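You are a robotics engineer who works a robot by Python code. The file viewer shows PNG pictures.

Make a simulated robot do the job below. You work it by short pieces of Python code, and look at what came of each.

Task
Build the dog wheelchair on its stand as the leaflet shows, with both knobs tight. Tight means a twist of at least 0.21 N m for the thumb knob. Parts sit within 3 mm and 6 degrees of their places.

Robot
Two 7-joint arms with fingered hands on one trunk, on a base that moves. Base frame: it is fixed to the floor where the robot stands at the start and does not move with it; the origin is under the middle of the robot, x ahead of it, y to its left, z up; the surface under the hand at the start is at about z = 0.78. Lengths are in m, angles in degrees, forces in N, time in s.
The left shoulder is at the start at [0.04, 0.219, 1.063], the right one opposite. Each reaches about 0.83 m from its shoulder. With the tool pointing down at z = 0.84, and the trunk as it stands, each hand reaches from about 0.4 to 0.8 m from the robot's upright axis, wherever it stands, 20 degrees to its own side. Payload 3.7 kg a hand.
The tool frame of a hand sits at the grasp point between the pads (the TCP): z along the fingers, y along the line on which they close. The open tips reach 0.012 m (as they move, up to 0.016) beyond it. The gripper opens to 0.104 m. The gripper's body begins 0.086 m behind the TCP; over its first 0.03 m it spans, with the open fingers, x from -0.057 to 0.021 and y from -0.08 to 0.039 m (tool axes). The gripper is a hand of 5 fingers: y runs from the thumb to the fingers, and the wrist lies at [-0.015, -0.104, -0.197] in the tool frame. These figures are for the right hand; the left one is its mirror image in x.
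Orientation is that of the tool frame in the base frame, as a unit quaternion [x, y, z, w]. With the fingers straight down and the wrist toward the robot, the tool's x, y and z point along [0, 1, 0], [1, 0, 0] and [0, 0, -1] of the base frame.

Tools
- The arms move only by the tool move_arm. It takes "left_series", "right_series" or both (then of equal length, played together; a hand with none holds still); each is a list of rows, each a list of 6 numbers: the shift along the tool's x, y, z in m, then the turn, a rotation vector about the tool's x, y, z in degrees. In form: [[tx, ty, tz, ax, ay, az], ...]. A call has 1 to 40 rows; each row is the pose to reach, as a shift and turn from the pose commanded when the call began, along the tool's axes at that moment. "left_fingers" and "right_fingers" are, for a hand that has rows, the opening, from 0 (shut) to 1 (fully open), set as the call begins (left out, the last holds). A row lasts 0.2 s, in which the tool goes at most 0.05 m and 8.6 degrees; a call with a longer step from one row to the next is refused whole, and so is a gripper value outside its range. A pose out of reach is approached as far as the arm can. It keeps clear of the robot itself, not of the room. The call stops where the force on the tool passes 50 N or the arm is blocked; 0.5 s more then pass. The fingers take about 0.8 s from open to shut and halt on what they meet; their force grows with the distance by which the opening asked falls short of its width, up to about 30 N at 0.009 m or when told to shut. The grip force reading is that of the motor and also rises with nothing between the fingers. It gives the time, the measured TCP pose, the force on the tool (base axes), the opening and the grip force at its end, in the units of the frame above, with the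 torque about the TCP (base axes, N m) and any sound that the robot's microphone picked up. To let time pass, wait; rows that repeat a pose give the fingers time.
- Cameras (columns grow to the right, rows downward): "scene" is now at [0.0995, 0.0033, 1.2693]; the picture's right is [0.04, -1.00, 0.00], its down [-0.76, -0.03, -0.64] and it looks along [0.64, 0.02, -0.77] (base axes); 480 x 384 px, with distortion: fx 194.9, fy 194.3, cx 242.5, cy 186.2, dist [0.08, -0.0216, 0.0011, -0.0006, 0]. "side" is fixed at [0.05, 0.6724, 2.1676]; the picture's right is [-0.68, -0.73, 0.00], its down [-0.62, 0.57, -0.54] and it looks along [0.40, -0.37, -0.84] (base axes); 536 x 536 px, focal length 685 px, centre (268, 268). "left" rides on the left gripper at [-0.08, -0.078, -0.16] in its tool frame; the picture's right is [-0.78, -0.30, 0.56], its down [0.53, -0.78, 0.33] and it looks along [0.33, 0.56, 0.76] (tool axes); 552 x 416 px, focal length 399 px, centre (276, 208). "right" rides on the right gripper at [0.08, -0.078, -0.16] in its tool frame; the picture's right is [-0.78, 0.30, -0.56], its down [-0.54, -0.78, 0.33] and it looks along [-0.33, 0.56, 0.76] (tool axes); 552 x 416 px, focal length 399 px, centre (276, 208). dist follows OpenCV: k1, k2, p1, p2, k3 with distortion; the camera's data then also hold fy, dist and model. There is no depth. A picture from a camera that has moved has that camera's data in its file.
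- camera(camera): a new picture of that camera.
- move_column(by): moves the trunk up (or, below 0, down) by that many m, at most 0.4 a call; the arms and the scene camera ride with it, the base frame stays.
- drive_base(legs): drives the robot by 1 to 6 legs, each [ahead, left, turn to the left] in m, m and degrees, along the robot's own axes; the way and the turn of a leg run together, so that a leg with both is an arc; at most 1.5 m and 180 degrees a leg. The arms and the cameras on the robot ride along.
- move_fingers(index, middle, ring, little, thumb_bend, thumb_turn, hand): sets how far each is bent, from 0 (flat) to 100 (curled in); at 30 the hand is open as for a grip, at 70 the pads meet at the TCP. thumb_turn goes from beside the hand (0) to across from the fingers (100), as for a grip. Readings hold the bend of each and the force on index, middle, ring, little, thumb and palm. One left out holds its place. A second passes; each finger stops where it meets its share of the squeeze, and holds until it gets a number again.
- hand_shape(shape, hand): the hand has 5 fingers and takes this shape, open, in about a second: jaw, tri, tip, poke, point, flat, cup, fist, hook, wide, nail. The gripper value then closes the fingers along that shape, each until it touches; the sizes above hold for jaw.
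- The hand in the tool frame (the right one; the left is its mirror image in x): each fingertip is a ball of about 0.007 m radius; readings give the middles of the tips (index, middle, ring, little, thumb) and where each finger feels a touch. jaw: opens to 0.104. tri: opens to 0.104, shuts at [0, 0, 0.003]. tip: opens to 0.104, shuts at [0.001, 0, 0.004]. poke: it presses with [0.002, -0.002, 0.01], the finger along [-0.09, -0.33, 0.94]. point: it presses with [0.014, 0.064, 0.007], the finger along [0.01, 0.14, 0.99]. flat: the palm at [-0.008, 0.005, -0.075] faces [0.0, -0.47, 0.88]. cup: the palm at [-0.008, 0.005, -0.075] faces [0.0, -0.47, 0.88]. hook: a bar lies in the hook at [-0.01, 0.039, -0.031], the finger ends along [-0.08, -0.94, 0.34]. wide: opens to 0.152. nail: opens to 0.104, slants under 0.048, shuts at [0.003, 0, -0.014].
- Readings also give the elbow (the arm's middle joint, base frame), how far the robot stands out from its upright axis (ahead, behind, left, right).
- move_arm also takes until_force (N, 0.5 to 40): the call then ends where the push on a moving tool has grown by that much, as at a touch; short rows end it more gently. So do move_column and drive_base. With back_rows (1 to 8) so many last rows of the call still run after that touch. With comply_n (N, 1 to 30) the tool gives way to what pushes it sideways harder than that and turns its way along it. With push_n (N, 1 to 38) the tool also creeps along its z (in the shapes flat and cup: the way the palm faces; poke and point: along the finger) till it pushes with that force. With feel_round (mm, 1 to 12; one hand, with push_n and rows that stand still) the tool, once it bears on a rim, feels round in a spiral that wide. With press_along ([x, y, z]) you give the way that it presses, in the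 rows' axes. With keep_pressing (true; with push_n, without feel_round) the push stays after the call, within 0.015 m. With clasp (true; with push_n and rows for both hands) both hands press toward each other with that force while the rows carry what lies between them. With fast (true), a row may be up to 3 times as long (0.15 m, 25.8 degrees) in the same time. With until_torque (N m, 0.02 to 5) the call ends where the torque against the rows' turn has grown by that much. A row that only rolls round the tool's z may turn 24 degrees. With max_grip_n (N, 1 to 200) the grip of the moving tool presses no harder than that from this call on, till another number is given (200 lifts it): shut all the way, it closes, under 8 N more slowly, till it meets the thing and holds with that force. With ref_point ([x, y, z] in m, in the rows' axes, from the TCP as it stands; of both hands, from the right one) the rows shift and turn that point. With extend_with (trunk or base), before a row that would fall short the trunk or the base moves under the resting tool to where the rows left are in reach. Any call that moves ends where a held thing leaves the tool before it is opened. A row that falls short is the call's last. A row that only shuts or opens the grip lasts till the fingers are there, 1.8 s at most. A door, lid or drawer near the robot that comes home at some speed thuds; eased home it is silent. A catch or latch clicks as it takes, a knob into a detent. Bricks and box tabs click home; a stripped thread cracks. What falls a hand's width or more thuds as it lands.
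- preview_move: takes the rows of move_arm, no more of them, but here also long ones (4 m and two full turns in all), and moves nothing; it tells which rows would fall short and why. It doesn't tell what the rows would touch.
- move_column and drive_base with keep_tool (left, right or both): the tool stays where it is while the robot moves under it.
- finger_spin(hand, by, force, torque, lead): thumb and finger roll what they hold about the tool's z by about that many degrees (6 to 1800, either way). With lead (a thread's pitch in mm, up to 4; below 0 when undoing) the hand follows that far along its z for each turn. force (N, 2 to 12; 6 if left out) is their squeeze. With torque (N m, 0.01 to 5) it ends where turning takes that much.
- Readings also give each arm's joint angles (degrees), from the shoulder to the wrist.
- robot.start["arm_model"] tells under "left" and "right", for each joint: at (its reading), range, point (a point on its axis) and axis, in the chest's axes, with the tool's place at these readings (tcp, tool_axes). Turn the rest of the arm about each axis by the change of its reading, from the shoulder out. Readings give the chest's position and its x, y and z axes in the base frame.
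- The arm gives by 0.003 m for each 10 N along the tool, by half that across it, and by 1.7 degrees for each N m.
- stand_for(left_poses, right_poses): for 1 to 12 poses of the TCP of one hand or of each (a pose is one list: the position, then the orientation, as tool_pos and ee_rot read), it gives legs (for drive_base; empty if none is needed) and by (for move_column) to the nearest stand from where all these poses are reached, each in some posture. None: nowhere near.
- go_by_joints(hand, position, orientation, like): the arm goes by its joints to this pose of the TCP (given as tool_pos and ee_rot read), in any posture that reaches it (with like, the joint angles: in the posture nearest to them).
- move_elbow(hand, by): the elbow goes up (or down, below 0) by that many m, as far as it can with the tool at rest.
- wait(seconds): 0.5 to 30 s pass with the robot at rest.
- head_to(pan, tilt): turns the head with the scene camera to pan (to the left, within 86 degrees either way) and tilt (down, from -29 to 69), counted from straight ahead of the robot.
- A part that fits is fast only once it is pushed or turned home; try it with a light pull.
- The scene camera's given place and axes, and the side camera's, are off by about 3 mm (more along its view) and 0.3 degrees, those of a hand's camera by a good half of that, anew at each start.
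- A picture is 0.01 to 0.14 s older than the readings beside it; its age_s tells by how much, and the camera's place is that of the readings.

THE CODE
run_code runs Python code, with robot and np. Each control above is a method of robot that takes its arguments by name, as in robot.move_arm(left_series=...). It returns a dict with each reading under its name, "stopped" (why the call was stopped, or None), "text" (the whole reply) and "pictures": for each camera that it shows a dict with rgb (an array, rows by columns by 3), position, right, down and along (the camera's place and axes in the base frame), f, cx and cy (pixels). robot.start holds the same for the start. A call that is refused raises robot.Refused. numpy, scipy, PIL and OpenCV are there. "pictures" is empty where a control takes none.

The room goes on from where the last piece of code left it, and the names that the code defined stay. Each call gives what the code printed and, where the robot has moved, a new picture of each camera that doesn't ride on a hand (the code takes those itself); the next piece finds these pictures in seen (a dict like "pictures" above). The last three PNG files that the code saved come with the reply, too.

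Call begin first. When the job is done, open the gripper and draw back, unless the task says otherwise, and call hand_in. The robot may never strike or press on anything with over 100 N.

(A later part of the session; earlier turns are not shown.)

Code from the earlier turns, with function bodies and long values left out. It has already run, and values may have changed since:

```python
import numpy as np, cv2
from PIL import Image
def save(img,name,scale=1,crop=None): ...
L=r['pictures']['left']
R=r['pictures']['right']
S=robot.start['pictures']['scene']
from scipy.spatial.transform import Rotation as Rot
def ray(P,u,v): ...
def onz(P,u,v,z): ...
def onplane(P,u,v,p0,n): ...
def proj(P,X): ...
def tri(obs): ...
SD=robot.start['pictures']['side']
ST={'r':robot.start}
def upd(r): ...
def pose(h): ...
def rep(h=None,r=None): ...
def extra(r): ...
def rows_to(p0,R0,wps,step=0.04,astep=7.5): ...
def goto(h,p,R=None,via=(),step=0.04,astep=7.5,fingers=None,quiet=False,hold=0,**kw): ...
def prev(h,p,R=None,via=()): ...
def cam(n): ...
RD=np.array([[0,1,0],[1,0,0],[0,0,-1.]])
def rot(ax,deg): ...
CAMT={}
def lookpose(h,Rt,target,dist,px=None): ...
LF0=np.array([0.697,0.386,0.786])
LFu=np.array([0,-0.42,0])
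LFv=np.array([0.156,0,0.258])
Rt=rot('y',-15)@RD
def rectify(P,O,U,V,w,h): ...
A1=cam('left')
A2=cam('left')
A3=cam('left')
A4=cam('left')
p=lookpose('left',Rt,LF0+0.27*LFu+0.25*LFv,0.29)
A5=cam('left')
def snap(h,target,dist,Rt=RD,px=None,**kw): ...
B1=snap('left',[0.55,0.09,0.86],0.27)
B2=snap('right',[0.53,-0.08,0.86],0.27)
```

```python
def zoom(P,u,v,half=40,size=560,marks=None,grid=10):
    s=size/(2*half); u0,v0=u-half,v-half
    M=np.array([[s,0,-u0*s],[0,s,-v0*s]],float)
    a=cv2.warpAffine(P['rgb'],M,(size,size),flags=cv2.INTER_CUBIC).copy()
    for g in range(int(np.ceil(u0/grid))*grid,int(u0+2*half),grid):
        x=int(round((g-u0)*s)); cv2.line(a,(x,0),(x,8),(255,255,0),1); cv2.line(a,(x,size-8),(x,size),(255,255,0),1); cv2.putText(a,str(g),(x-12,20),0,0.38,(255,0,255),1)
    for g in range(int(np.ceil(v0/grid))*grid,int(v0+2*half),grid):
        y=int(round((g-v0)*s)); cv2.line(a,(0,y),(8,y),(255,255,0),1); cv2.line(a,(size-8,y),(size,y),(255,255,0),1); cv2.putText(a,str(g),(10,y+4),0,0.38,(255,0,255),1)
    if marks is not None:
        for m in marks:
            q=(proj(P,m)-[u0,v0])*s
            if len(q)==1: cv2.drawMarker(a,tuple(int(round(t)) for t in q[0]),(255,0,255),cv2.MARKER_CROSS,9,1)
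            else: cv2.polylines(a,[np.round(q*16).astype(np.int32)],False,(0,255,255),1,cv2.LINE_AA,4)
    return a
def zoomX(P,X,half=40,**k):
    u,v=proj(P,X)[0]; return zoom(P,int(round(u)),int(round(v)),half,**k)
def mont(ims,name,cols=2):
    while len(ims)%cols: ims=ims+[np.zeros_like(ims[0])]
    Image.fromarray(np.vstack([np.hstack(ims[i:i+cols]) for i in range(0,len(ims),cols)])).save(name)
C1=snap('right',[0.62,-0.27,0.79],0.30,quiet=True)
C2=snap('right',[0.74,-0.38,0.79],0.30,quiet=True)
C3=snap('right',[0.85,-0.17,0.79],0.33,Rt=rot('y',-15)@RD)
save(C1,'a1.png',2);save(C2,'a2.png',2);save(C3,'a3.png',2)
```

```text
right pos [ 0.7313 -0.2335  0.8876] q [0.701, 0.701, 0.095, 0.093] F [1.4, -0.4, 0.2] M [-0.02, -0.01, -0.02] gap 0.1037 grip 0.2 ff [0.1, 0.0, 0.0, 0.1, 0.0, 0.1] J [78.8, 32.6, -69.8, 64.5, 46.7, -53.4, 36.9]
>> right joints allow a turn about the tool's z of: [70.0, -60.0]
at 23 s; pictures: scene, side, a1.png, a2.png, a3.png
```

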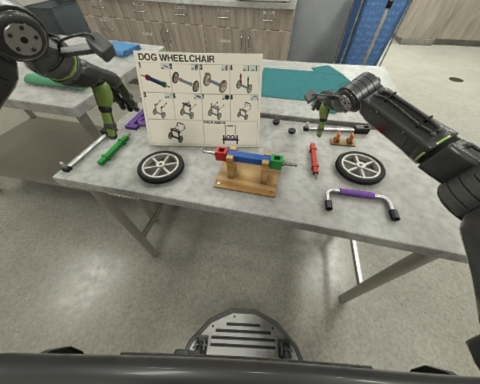

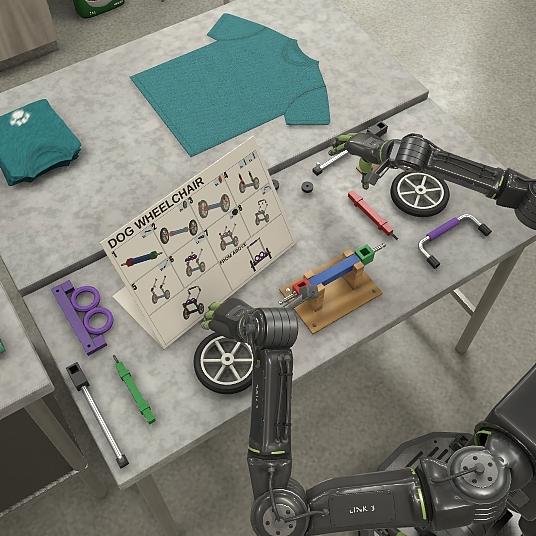

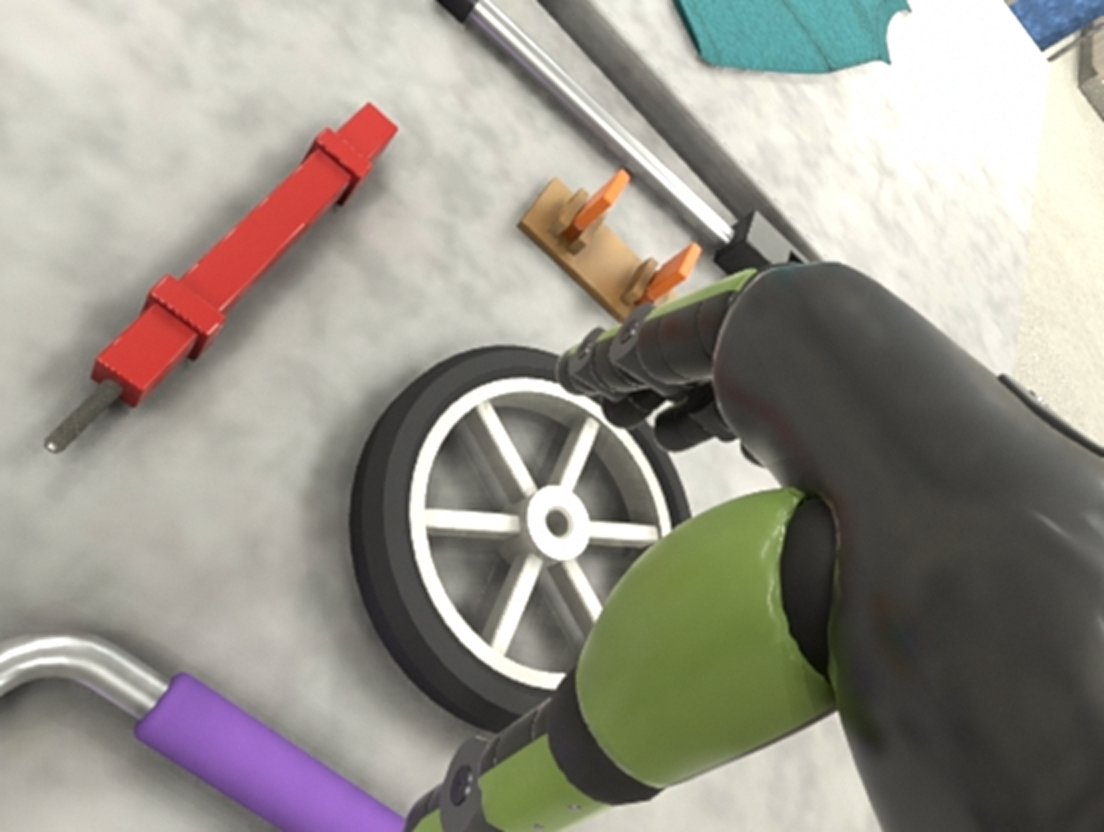

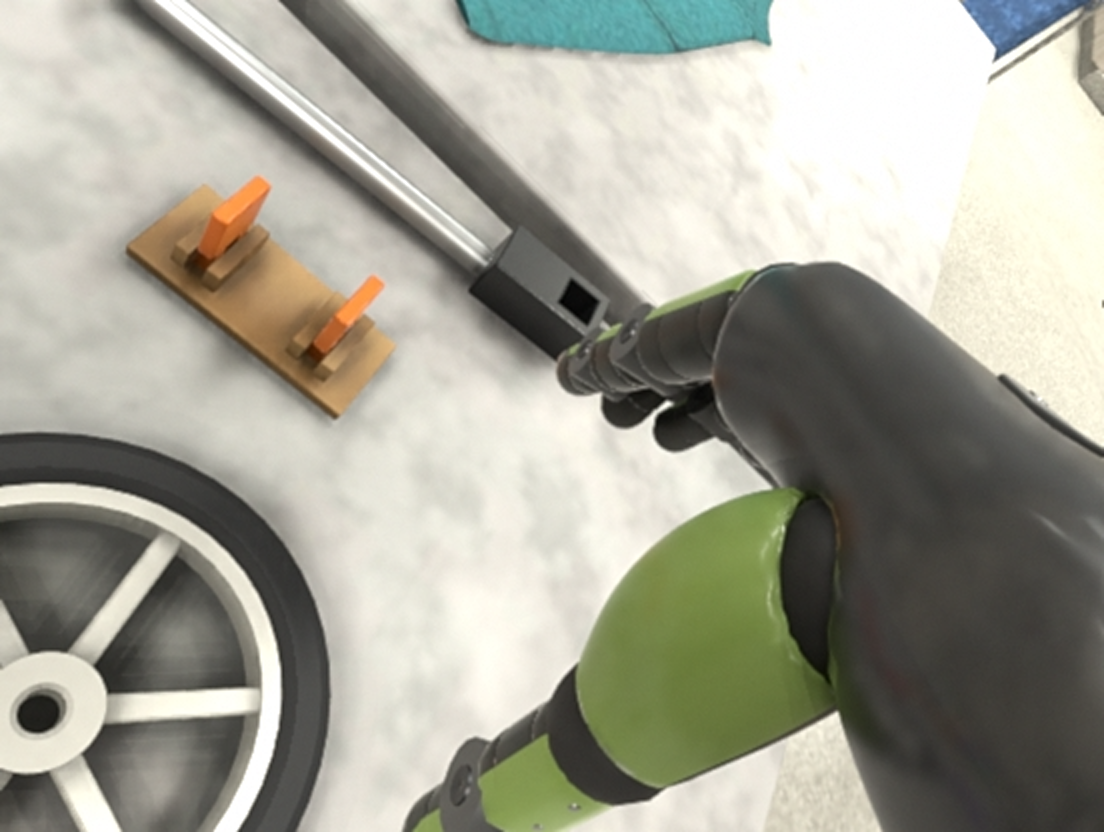

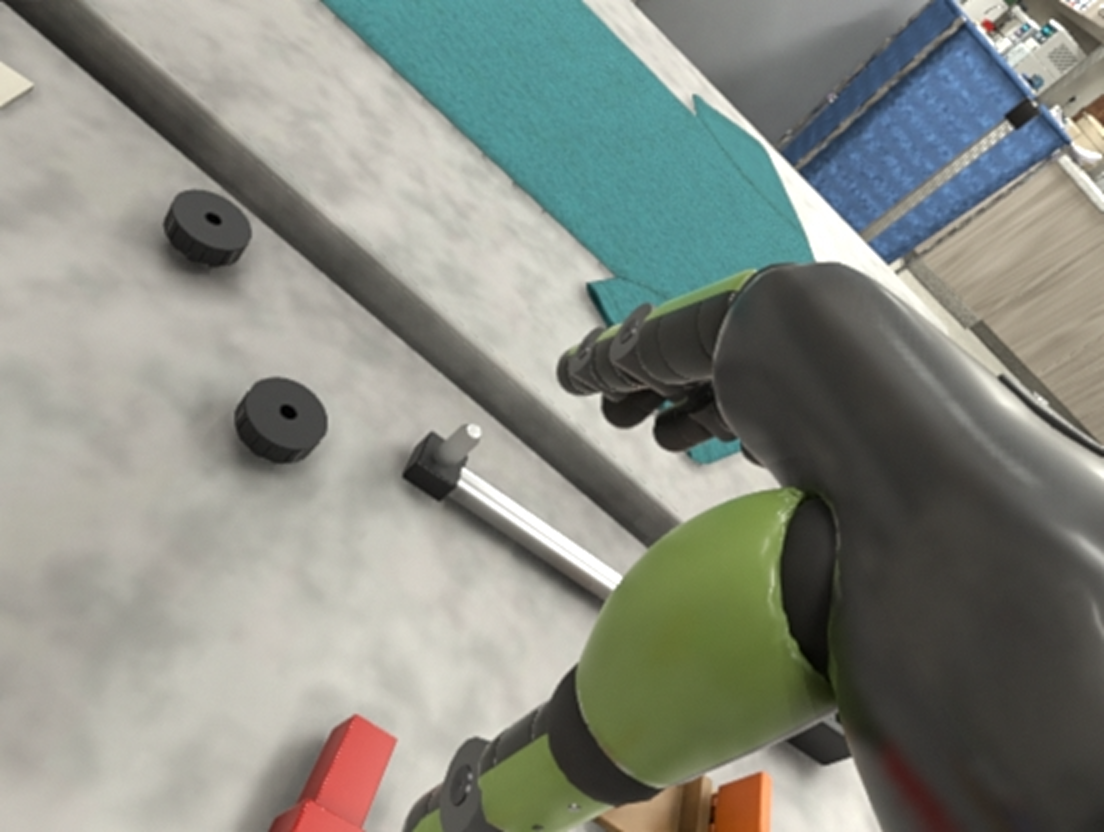

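```python
goto('right',[0.6,-0.42,0.95],RD,quiet=True)
C4=snap('right',[0.60,-0.385,0.80],0.30,quiet=True)
C5=snap('right',[0.48,-0.37,0.79],0.33,quiet=True)
print(onz(SD,85,315,0.79),onz(SD,135,390,0.79),onz(SD,78,375,0.80),onz(SD,123,463,0.79))
D1=snap('left',[0.58,0.30,0.80],0.30,quiet=True)
goto('left',[0.55,0.55,0.95],RD,quiet=True)
D2=snap('left',[0.66,0.56,0.79],0.34,quiet=True)
D3=snap('left',[0.82,0.53,0.79],0.36,Rt=rot('y',-15)@RD)
mont([C4['rgb'],C5['rgb'],D1['rgb']],'a1.png');save(D2,'a2.png',2);save(D3,'a3.png',2)
```

```text
[0.8891 0.4651 0.79  ] [0.664  0.4916 0.79  ] [0.7709 0.5622 0.8   ] [0.554  0.6043 0.79  ]
left pos [0.6481 0.5999 0.9093] q [0.704, 0.703, 0.071, 0.067] F [0.4, 0.4, -0.4] M [0.02, 0.01, -0.01] gap 0.1037 grip 0.1 ff [0.1, 0.1, 0.1, 0.0, 0.0, 0.0] J [87.3, 43.6, -36.6, 11.4, 69.8, -59.0, -43.8]
>> left hand out of reach, approached as far as the arm can: row 4 (row 4: the arm is stretched; short by 0.031 m and 4.0 degrees) | left joints allow a turn about the tool's z of: [0.0, 0.0]
at 34 s; pictures: scene, side, a1.png, a2.png, a3.png
```

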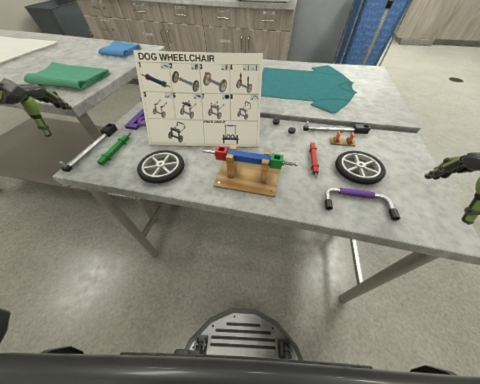

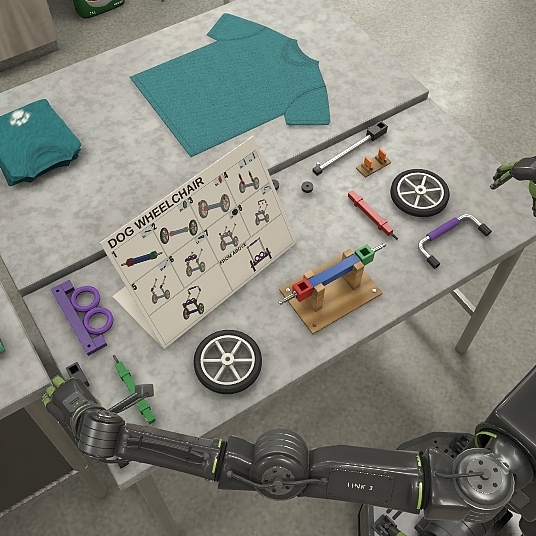

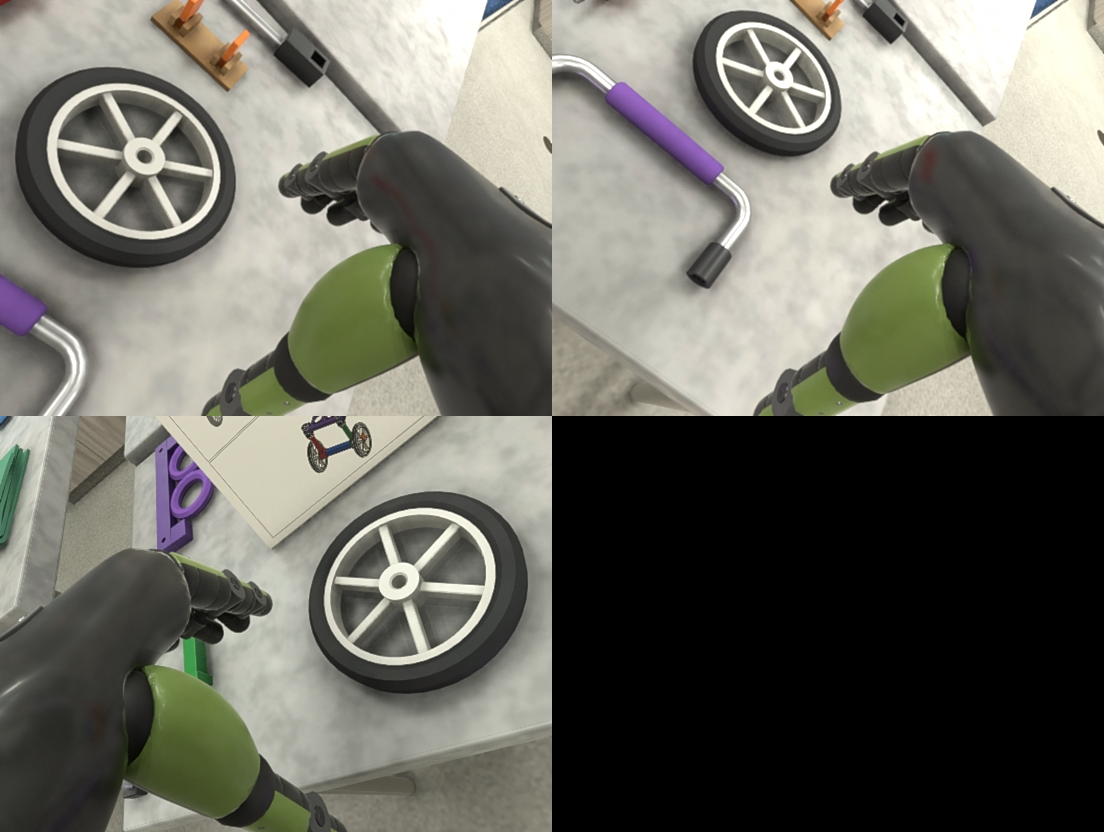

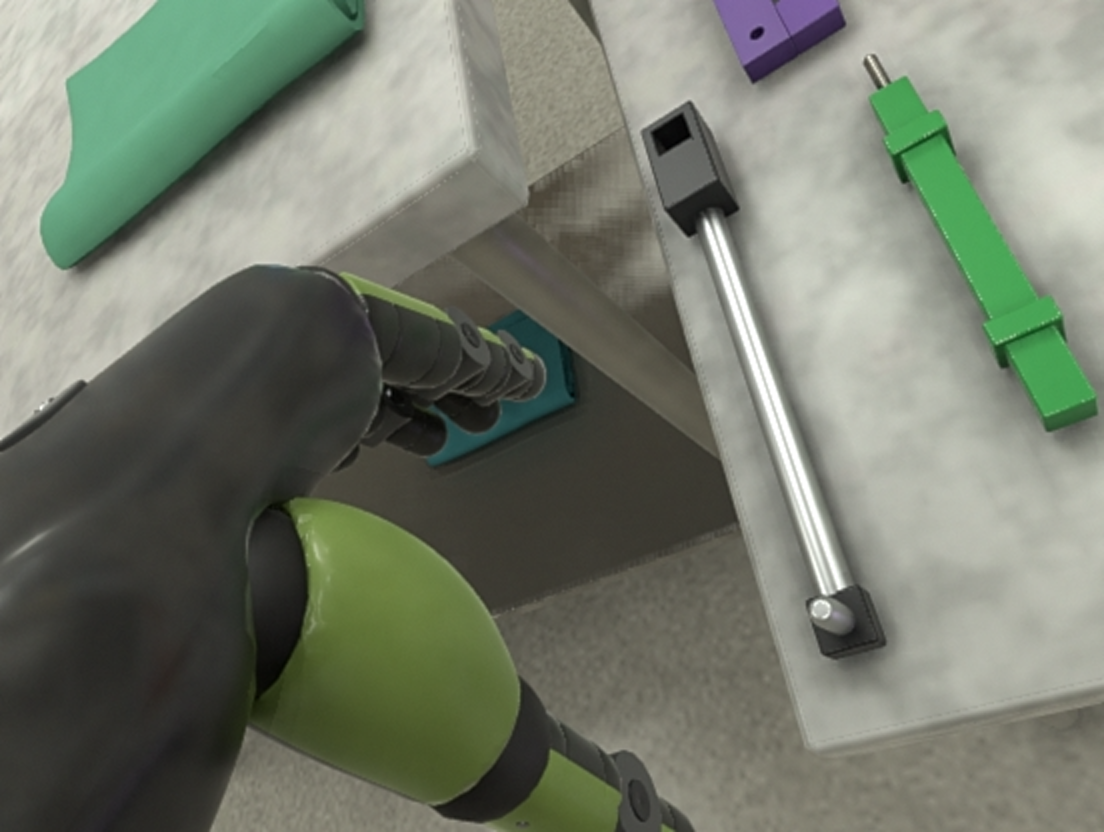

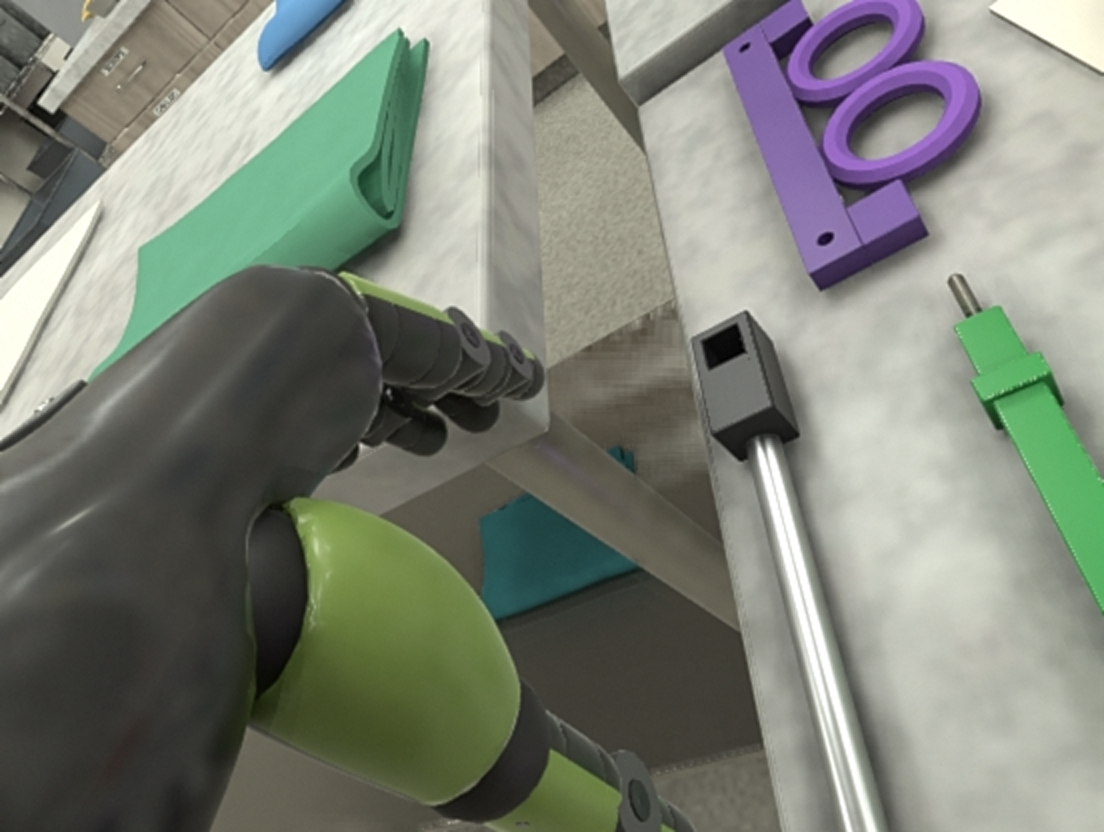

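```python
print('left table corner',tri([(D2,473/2,148/2),(SD,53,384)]))
goto('left',[0.52,0.40,1.0],RD,via=[([0.6,0.57,0.97],None)],quiet=True)
Ra=rot('z',-40)@RD
B3=snap('left',[0.57,0.10,0.87],0.27,Rt=Ra,px=(380,200))
Rb=rot('y',-25)@RD
B4=snap('left',[0.55,0.03,0.87],0.30,Rt=Rb,px=(400,200))
goto('left',[0.50,0.35,1.0],RD,quiet=True)
goto('right',[0.5,-0.3,1.0],RD,quiet=True)
B5=snap('right',[0.535,-0.10,0.87],0.27,Rt=rot('z',40)@RD,px=(172,200))
B6=snap('right',[0.55,-0.03,0.87],0.30,Rt=Rb,px=(152,200))
mont([B3['rgb'],B4['rgb'],B5['rgb'],B6['rgb']],'a1.png')
```

```text
left table corner (array([0.7313, 0.6174, 0.9091]), array([0.0007, 0.0007]))
left pos [0.5623 0.1703 0.9461] q [0.906, 0.422, -0.002, 0.001] F [0.8, 0.5, -0.2] M [0.02, -0.02, -0.04] gap 0.1037 grip 0.0 ff [0.0, 0.0, 0.1, 0.0, 0.0, 0.0] J [74.3, 39.2, -48.6, 89.7, 74.6, -83.4, 1.9]
>> left joints allow a turn about the tool's z of: [80.0, -160.0]
left pos [0.4495 0.0877 0.9389] q [0.689, 0.691, 0.157, 0.155] F [0.5, -0.3, -0.2] M [0.06, 0.0, 0.03] gap 0.1037 grip 0.0 ff [0.0, 0.1, 0.1, 0.1, 0.0, 0.0] J [65.5, 30.9, -61.7, 137.8, 18.0, -110.5, 71.2]
>> left joints allow a turn about the tool's z of: [260.0, -10.0]
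right pos [ 0.5267 -0.1678  0.9458] q [0.421, 0.907, -0.001, -0.001] F [0.0, 0.3, -0.4] M [0.04, -0.02, -0.02] gap 0.1037 grip 0.0 ff [0.0, 0.0, 0.1, 0.0, 0.0, 0.1] J [78.2, 46.5, -57.7, 99.5, 79.7, -78.2, 8.8]
>> right joints allow a turn about the tool's z of: [180.0, -100.0]
right pos [ 0.453  -0.0853  0.9433] q [0.692, 0.688, 0.157, 0.151] F [0.0, 0.3, 0.0] M [0.01, 0.0, 0.02] gap 0.1037 grip 0.0 ff [0.0, 0.1, 0.1, 0.1, 0.0, 0.1] J [74.4, 33.6, -69.9, 136.8, 23.8, -107.2, 79.9]
>> right joints allow a turn about the tool's z of: [10.0, -260.0]
at 48 s; pictures: scene, side, a1.png
```

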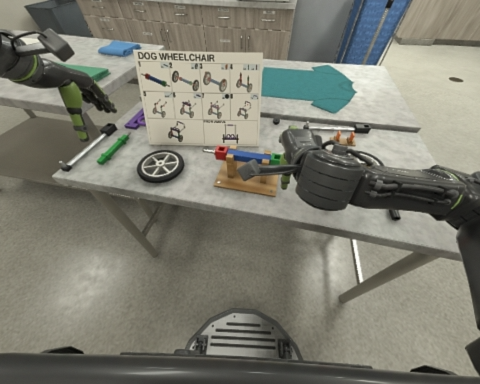

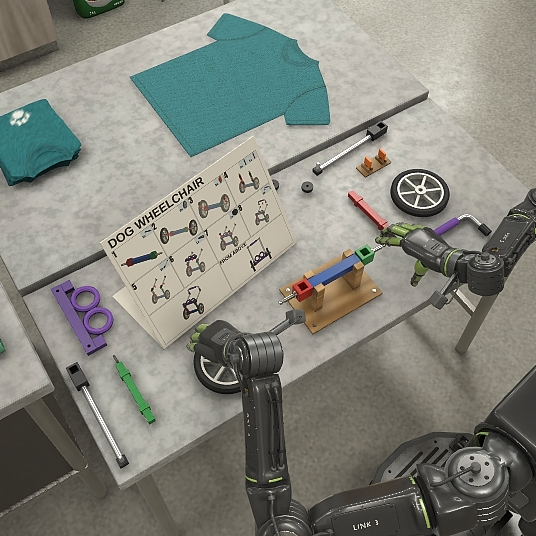

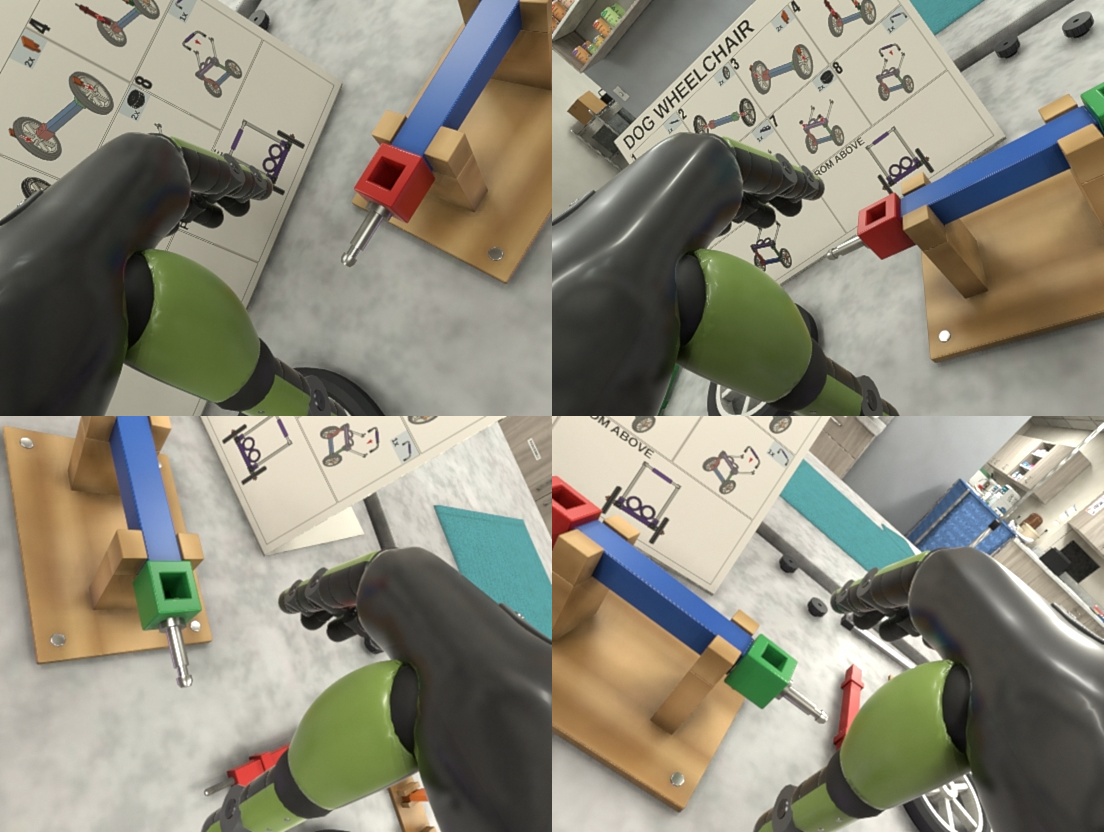

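```python
print('left table corner',tri([(D2,473/2,148/2),(S,75,107)]))
goto('right',[0.48,-0.3,1.0],RD,quiet=True)
mont([zoom(B1,378,145,50),zoom(B3,390,190,50),zoom(B4,325,222,50),zoom(R,100,190,50)],'a1.png')
mont([zoom(B2,160,160,50),zoom(B5,168,175,50),zoom(B6,212,252,50),zoom(B6,40,90,50)],'a2.png')
```

```text
left table corner (array([0.759 , 0.6234, 0.8927]), array([0.0022, 0.0022]))
at 50 s; pictures: scene, side, a1.png, a2.png
```

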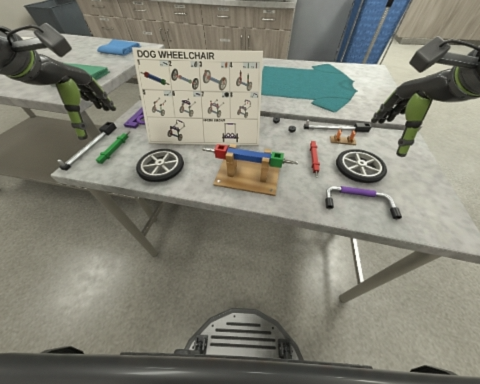

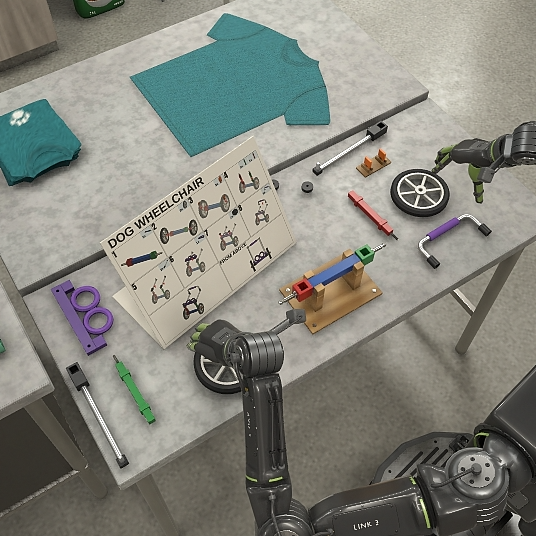

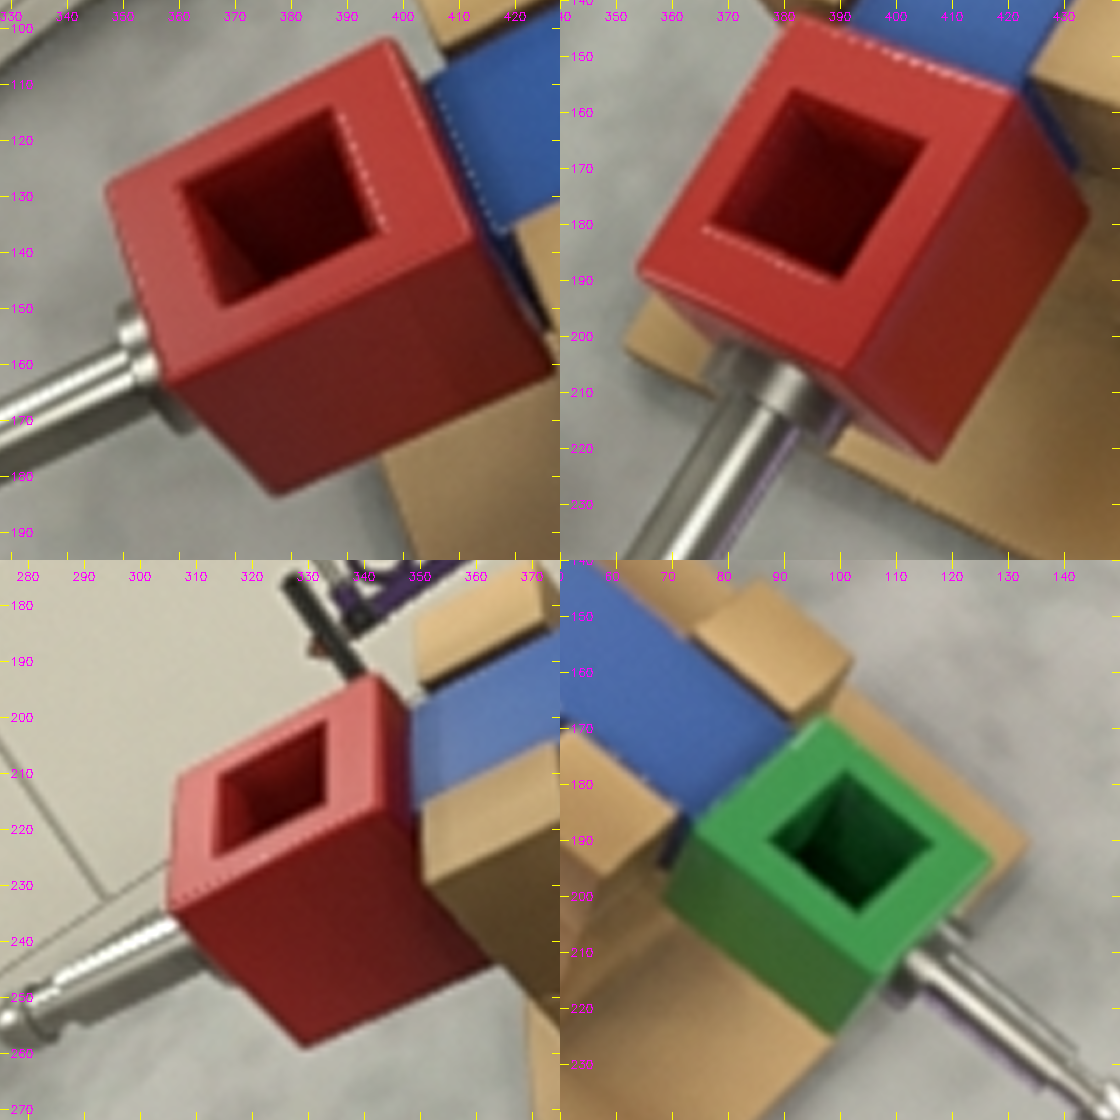

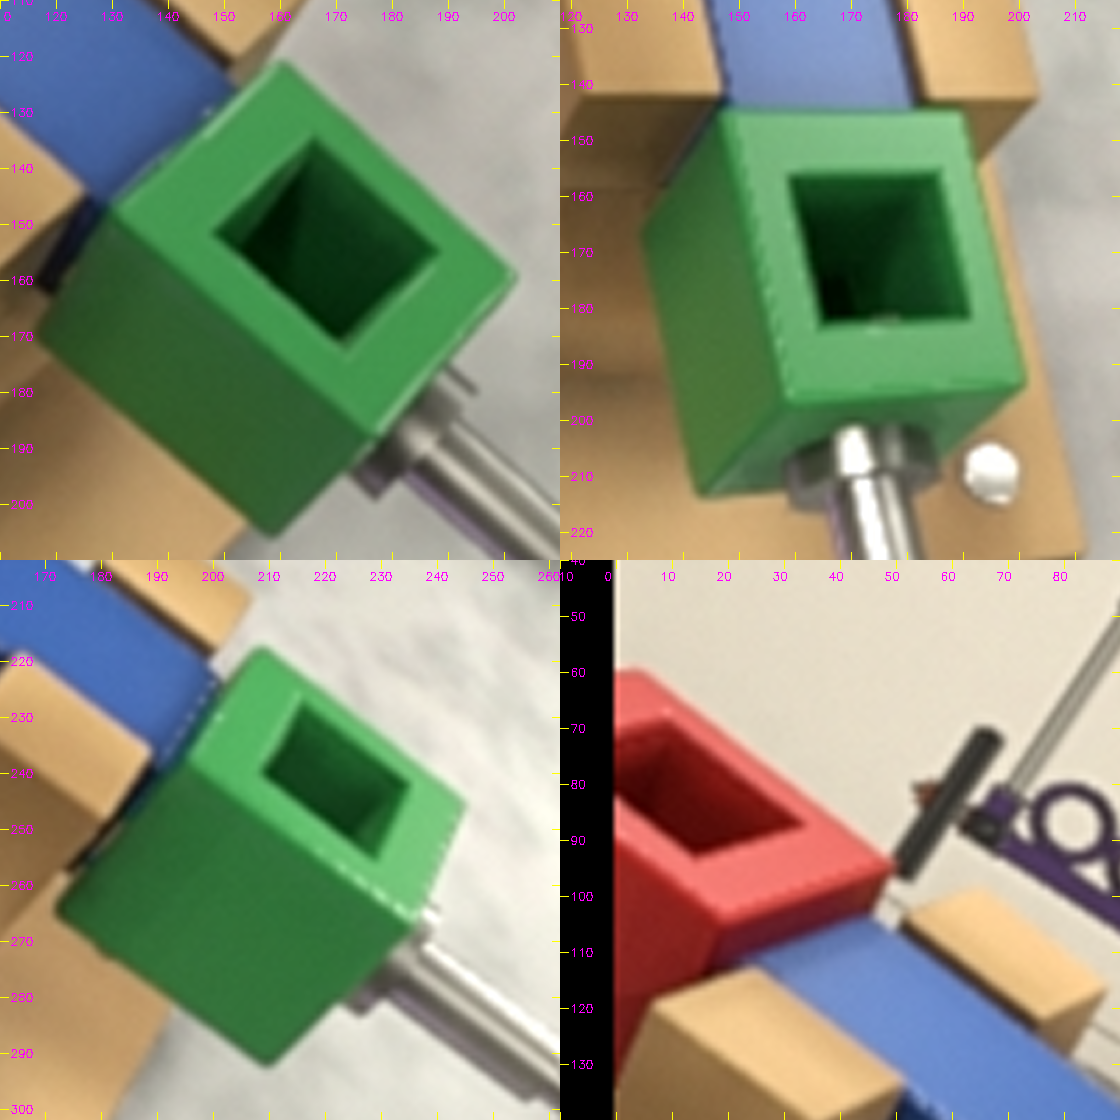

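```python
def zp(u,v,half,x,y,size=560):
    s=size/(2*half); return (u-half+(x%size)/s, v-half+(y%size)/s)
OBS={}
def add(name,P,h,uv): OBS.setdefault(name,[]).append((P,h,uv[0],uv[1]))
for n,xy in zip(['rFO','rFI','rNI','rNO'],[(179,186),(334,107),(381,231),(222,308)]): add(n,B1,'left',zp(378,145,50,*xy))
for n,xy in zip(['rFI','rNI','rNO','rFO'],[(793,87),(932,139),(840,283),(702,229)]): add(n,B3,'left',zp(390,190,50,*xy))
for n,xy in zip(['rFO','rFI','rNI','rNO'],[(218,779),(328,718),(327,793),(213,859)]): add(n,B4,'left',zp(325,222,50,*xy))
for n,xy in zip(['rFO','rFI','rNI'],[(667,719),(808,823),(695,857)]): add(n,B6,'right',zp(40,90,50,*xy))
G=['gFI','gFO','gNO','gNI']
for n,xy in zip(G,[(847,770),(935,843),(859,915),(768,841)]): add(n,R,'right',zp(100,190,50,*xy))
for n,xy in zip(G,[(316,136),(441,250),(343,347),(213,233)]): add(n,B2,'right',zp(160,160,50,*xy))
for n,xy in zip(G,[(940,172),(972,319),(818,328),(788,175)]): add(n,B5,'right',zp(168,175,50,*xy))
for n,xy in zip(G,[(304,701),(411,784),(376,861),(262,773)]): add(n,B6,'right',zp(212,252,50,*xy))
PT={}
for n,o in OBS.items():
    X,e=tri([(P,u,v) for P,h,u,v in o]); PT[n]=X; print(n,X,e*1000)
rc=np.mean([PT[k] for k in PT if k[0]=='r'],0); gc=np.mean([PT[k] for k in PT if k[0]=='g'],0)
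print(rc,gc,np.linalg.norm(rc-gc),np.degrees(np.arctan2(*(rc-gc)[:2])))
```

```text
rFO [0.5796 0.0937 0.8823] [0.976  0.8649 1.9016 1.0942]
rFI [0.5755 0.0747 0.8831] [0.7847 0.6993 1.4198 0.8939]
rNI [0.5573 0.0777 0.8837] [0.5108 0.293  1.2797 1.4142]
rNO [0.56   0.0964 0.8848] [0.946  0.5364 1.3165]
gFI [ 0.548  -0.0764  0.8832] [0.6233 0.8428 0.3574 0.6447]
gFO [ 0.545  -0.0942  0.8827] [0.1519 0.8166 0.2576 0.5941]
gNO [ 0.527  -0.0909  0.8829] [0.4207 1.1209 0.7044 0.7122]
gNI [ 0.5301 -0.0733  0.8832] [0.6405 0.829  0.3273 0.4556]
[0.5681 0.0856 0.8835] [ 0.5375 -0.0837  0.883 ] 0.1720832112550758 10.24387526209505
at 50 s; pictures: none, as the robot has not moved
```

```python
def camM(P): return np.stack([P['right'],P['down'],P['along']],1)
for h in ('left','right'):
    for k in range(4):
        r=upd(robot.move_arm(**{h+'_series':[[0,0,0.004*(-1)**k,0,0,0]]}))
        P=cam(h); p0,R0=pose(h)
        print(h,p0,P['position'],R0.T@(P['position']-p0),np.degrees(Rot.from_matrix(CAMT[h][1].T@R0.T@camM(P)).as_rotvec()),np.degrees(Rot.from_matrix(RD@CAMT[h][1]@camM(P).T).as_rotvec()),r['robot x, y, heading'],r['chest position'])
print(ST['r']['left_ee_rot'], ST['r']['left_tool_pos'])
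```

```text
left [0.5014 0.3486 0.9974] [0.4238 0.2703 1.157 ] [-0.0785 -0.0774 -0.1596] [0.0497 0.0543 0.116 ] [-0.0885 -0.1106  0.4581] [-0.0002, 0.0058, -0.1] [0.0025, 0.0004, 1.052]
left [0.5017 0.3497 1.0017] [0.4233 0.2707 1.1605] [-0.0792 -0.0782 -0.1588] [0.1205 0.1791 0.0595] [ 0.061  -0.1039  0.4958] [-0.0002, 0.0058, -0.1] [0.0025, 0.0004, 1.0521]
left [0.5002 0.3499 0.9958] [0.4224 0.2703 1.1564] [-0.0796 -0.0773 -0.1608] [-0.0091  0.1375  0.0483] [-0.0849 -0.0971  0.4012] [-0.0002, 0.0058, -0.1] [0.0025, 0.0005, 1.052]
left [0.5009 0.3497 1.0009] [0.4234 0.2698 1.1613] [-0.0801 -0.0773 -0.1604] [0.1547 0.0587 0.0539] [-0.0192 -0.0109  0.4709] [-0.0002, 0.0058, -0.1] [0.0025, 0.0004, 1.0521]
right [ 0.4788 -0.2973  0.9954] [ 0.4002 -0.2199  1.1553] [ 0.0772 -0.0784 -0.1601] [-0.1273  0.0351 -0.0994] [ 0.2013 -0.0321  0.0074] [-0.0002, 0.0058, -0.1] [0.0025, 0.0004, 1.052]
right [ 0.479  -0.2986  1.0009] [ 0.4001 -0.2184  1.1589] [ 0.08   -0.0782 -0.1584] [-0.0676 -0.0788 -0.002 ] [0.041  0.1478 0.0099] [-0.0002, 0.0058, -0.1] [0.0025, 0.0005, 1.0521]
right [ 0.4794 -0.2984  0.9965] [ 0.4009 -0.2182  1.1546] [ 0.08   -0.0783 -0.1583] [-0.1117  0.0307 -0.0677] [ 0.1755 -0.0118  0.0213] [-0.0002, 0.0058, -0.1] [0.0025, 0.0004, 1.052]
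right [ 0.48   -0.2993  1.    ] [ 0.4003 -0.22    1.1602] [ 0.0791 -0.079  -0.1606] [-0.2159  0.0641 -0.0415] [0.2174 0.0962 0.1107] [-0.0002, 0.0058, -0.1] [0.0025, 0.0004, 1.0521]
[0.709, 0.705, 0.0, -0.001] [0.5008, 0.3497, 1.0009]
at 56 s; pictures: scene, side
```

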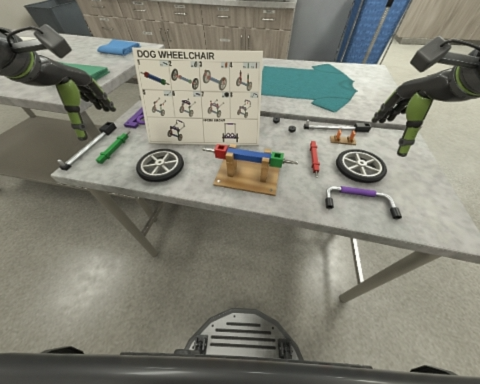

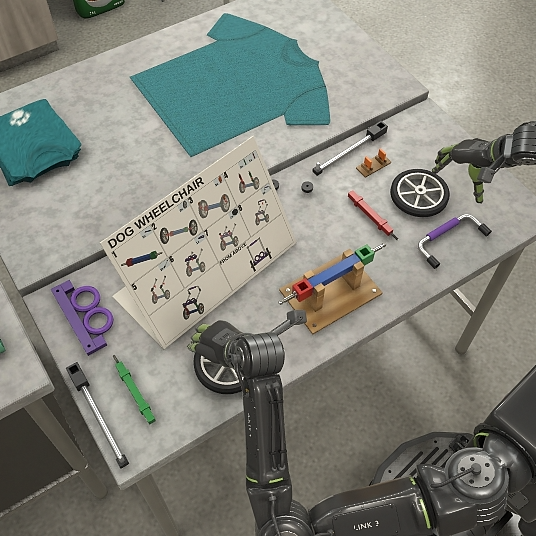

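```python
CAMT['left']=(np.array([-0.0795,-0.0776,-0.1600]),CAMT['left'][1]@Rot.from_rotvec(np.radians([0.06,0.08,0.055])).as_matrix())
CAMT['right']=(np.array([0.0792,-0.0783,-0.1595]),CAMT['right'][1]@Rot.from_rotvec(np.radians([-0.10,0.01,-0.04])).as_matrix())
AC=(rc+gc)/2; AA=(rc-gc); AA[2]=0; AA/=np.linalg.norm(AA); UP=np.array([0,0,1.]); AF=np.cross(AA,UP)
print(AC,AA,AF)
def W(f,a,z): return np.array([AC[0],AC[1],0])+f*AF+a*AA+z*UP
def toW(X): d=np.array(X)-np.array([AC[0],AC[1],0]); return np.array([d@AF,d@AA,d@UP])
def circ(c,n,r,N=40):
    n=np.array(n,float)/np.linalg.norm(n); e=np.cross(n,[0.3,0.5,0.8]); e/=np.linalg.norm(e); g=np.cross(n,e)
    t=np.linspace(0,2*np.pi,N+1)[:,None]; return np.array(c)+r*(np.cos(t)*e+np.sin(t)*g)
mont([zoom(B1,330,172,36),zoom(B3,360,240,36),zoom(B2,205,208,36),zoom(B5,180,240,36)],'a1.png')
mont([zoom(C4,145,156,30),zoom(C1,278,260,30),zoom(D1,400,165,30),zoom(L,389,297,30)],'a2.png')
```

```text
[0.5528 0.001  0.8832] [0.1778 0.9841 0.    ] [ 0.9841 -0.1778  0.    ]
at 56 s; pictures: a1.png, a2.png
```

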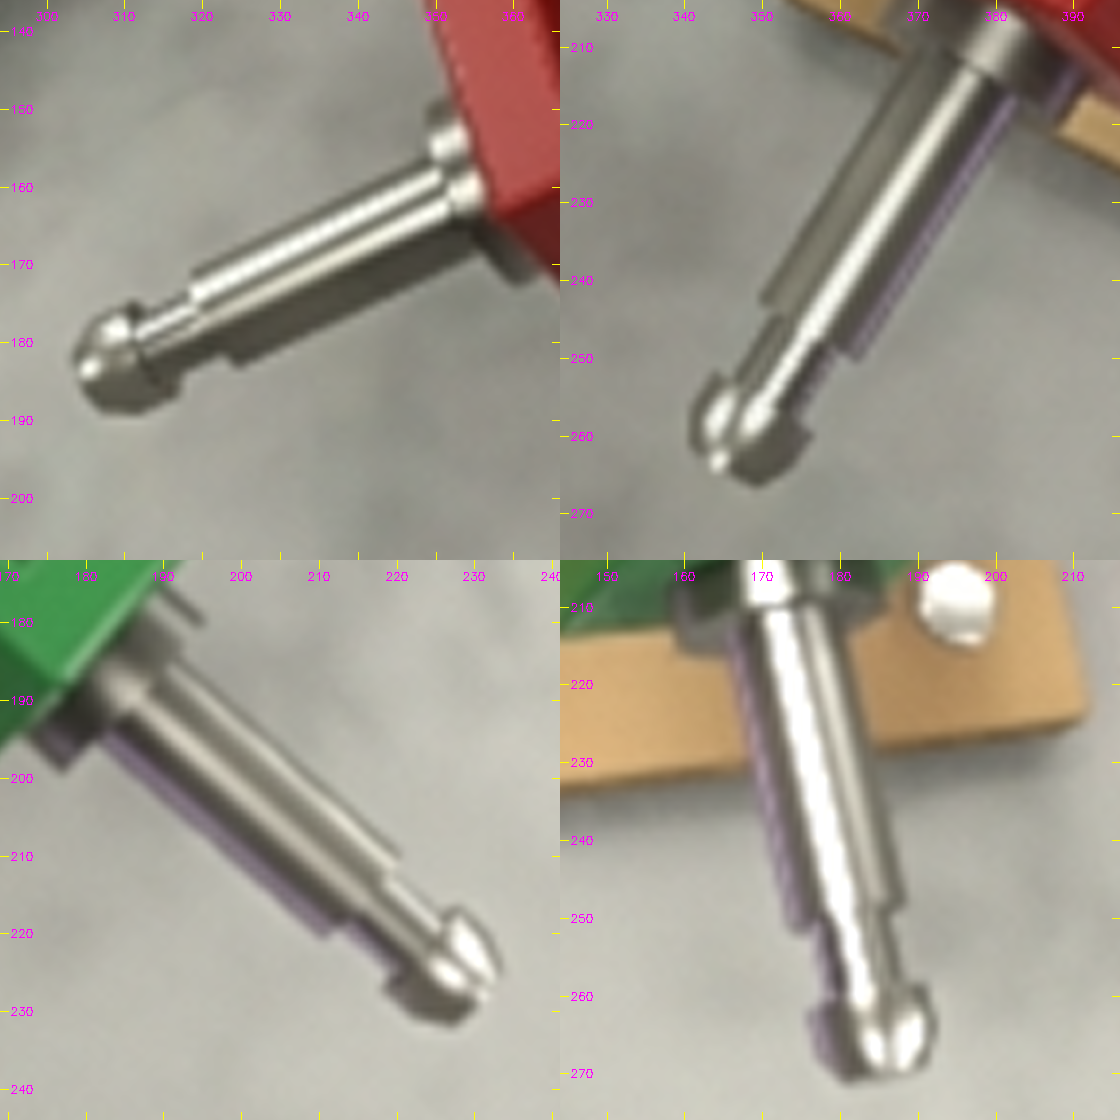

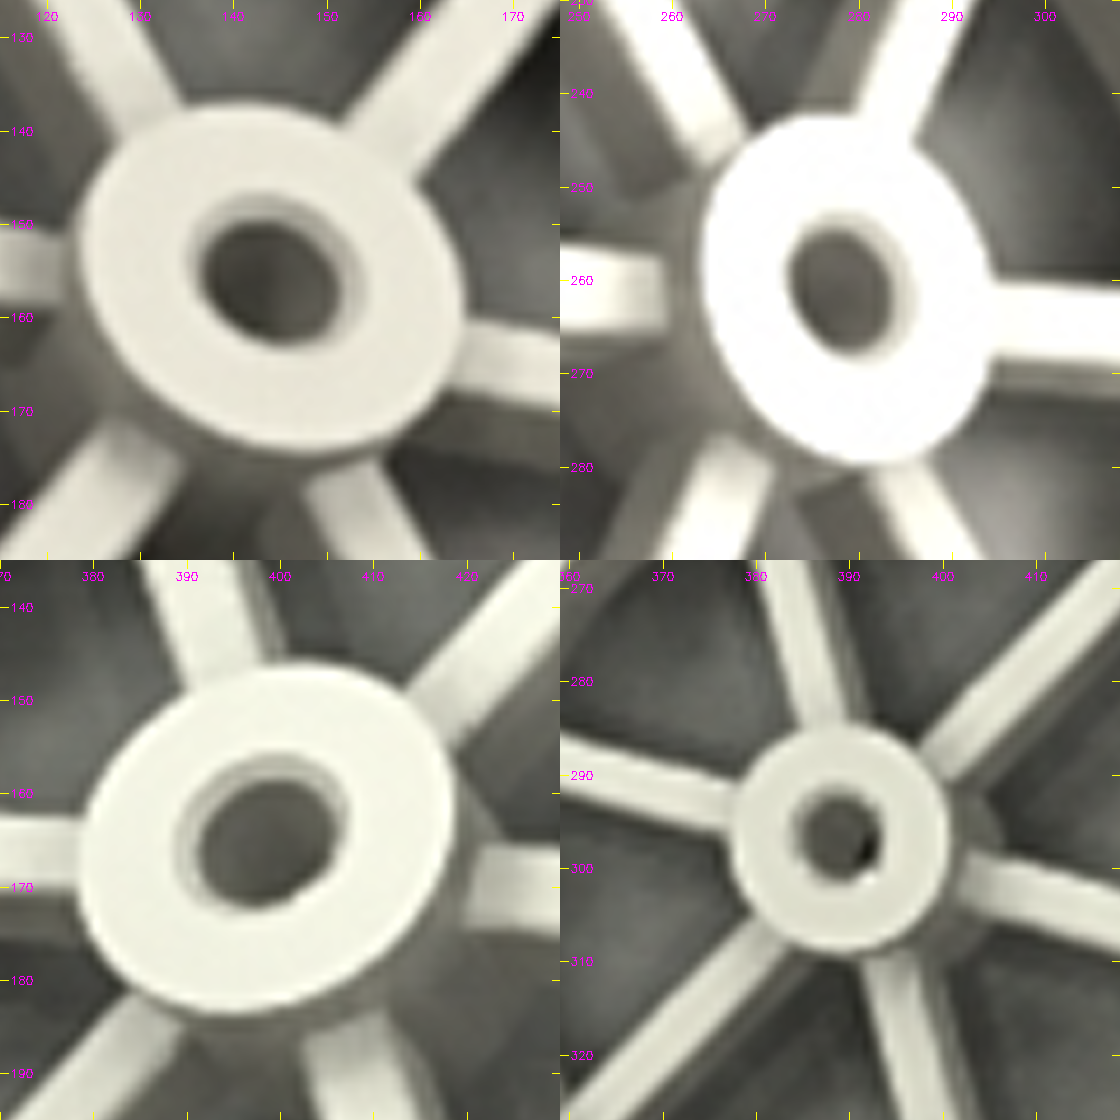

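```python
def T(*obs):
    X,e=tri([(P,*zp(u,v,hf,x,y)) for P,u,v,hf,x,y in obs]); return X,e*1000
# groove start (mid of two silhouettes), groove end
for nm,obs in dict(Lgs=[(B1,330,172,36,216,320),(B3,360,240,36,809,331)],Lge=[(B1,330,172,36,158,345),(B3,360,240,36,767,404)],Ltip=[(B1,330,172,36,92,378),(B3,360,240,36,728,462)],
   Rgs=[(B2,205,208,36,364,897),(B5,180,240,36,848,921)],Rge=[(B2,205,208,36,420,946),(B5,180,240,36,866,1000)],Rtip=[(B2,205,208,36,475,995),(B5,180,240,36,880,1065)]).items():
    X,e=T(*obs); print(nm,X,toW(X),e)
HR,e=T((C4,145,156,30,272,278),(C1,278,260,30,847,288)); print('hubR',HR,e, tri([(C4,*zp(145,156,30,272,278)),(C1,*zp(278,260,30,847,288)),(C2,19,356),(C5,226,75)]))
HL,e=T((D1,400,165,30,267,838),(L,389,297,30,840,838)); print('hubL',HL,e)
HR=tri([(C4,*zp(145,156,30,272,278)),(C1,*zp(278,260,30,847,288)),(C2,19,356)])[0]
def wheelmarks(H,n=UP):
    return [circ(H,n,0.014),circ(H,n,0.005),circ(H-n*0.003,n,0.052),circ(H-n*0.003,n,0.057),circ(H-n*0.013,n,0.074)]
mont([zoom(C4,125,165,125,marks=wheelmarks(HR),grid=20),zoom(D1,418,178,125,marks=wheelmarks(HL),grid=20),zoom(L,395,300,75,marks=wheelmarks(HL),grid=20),zoom(C2,70,320,110,marks=wheelmarks(HR),grid=20)],'a1.png')
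```

```text
Lgs [0.5767 0.1338 0.8661] [-0.0001  0.135   0.8661] [0.1062 0.1062]
Lge [0.5794 0.1406 0.8637] [0.0013 0.1421 0.8637] [0.3192 0.3192]
Ltip [0.5789 0.1468 0.8664] [-0.0003  0.1481  0.8664] [0.0107 0.0107]
Rgs [ 0.5294 -0.1317  0.8641] [ 0.0005 -0.1347  0.8641] [0.5751 0.5751]
Rge [ 0.5286 -0.1384  0.8634] [ 0.0009 -0.1414  0.8634] [0.6378 0.6378]
Rtip [ 0.5262 -0.144   0.8658] [-0.0004 -0.1474  0.8658] [0.4495 0.4495]
hubR [ 0.6016 -0.376   0.804 ] [0.0768 0.0768] (array([ 0.6002, -0.3757,  0.8053]), array([0.0006, 0.0007, 0.001 , 0.0007]))
hubL [0.5722 0.2985 0.8148] [0.1691 0.1691]
at 56 s; pictures: a1.png
```

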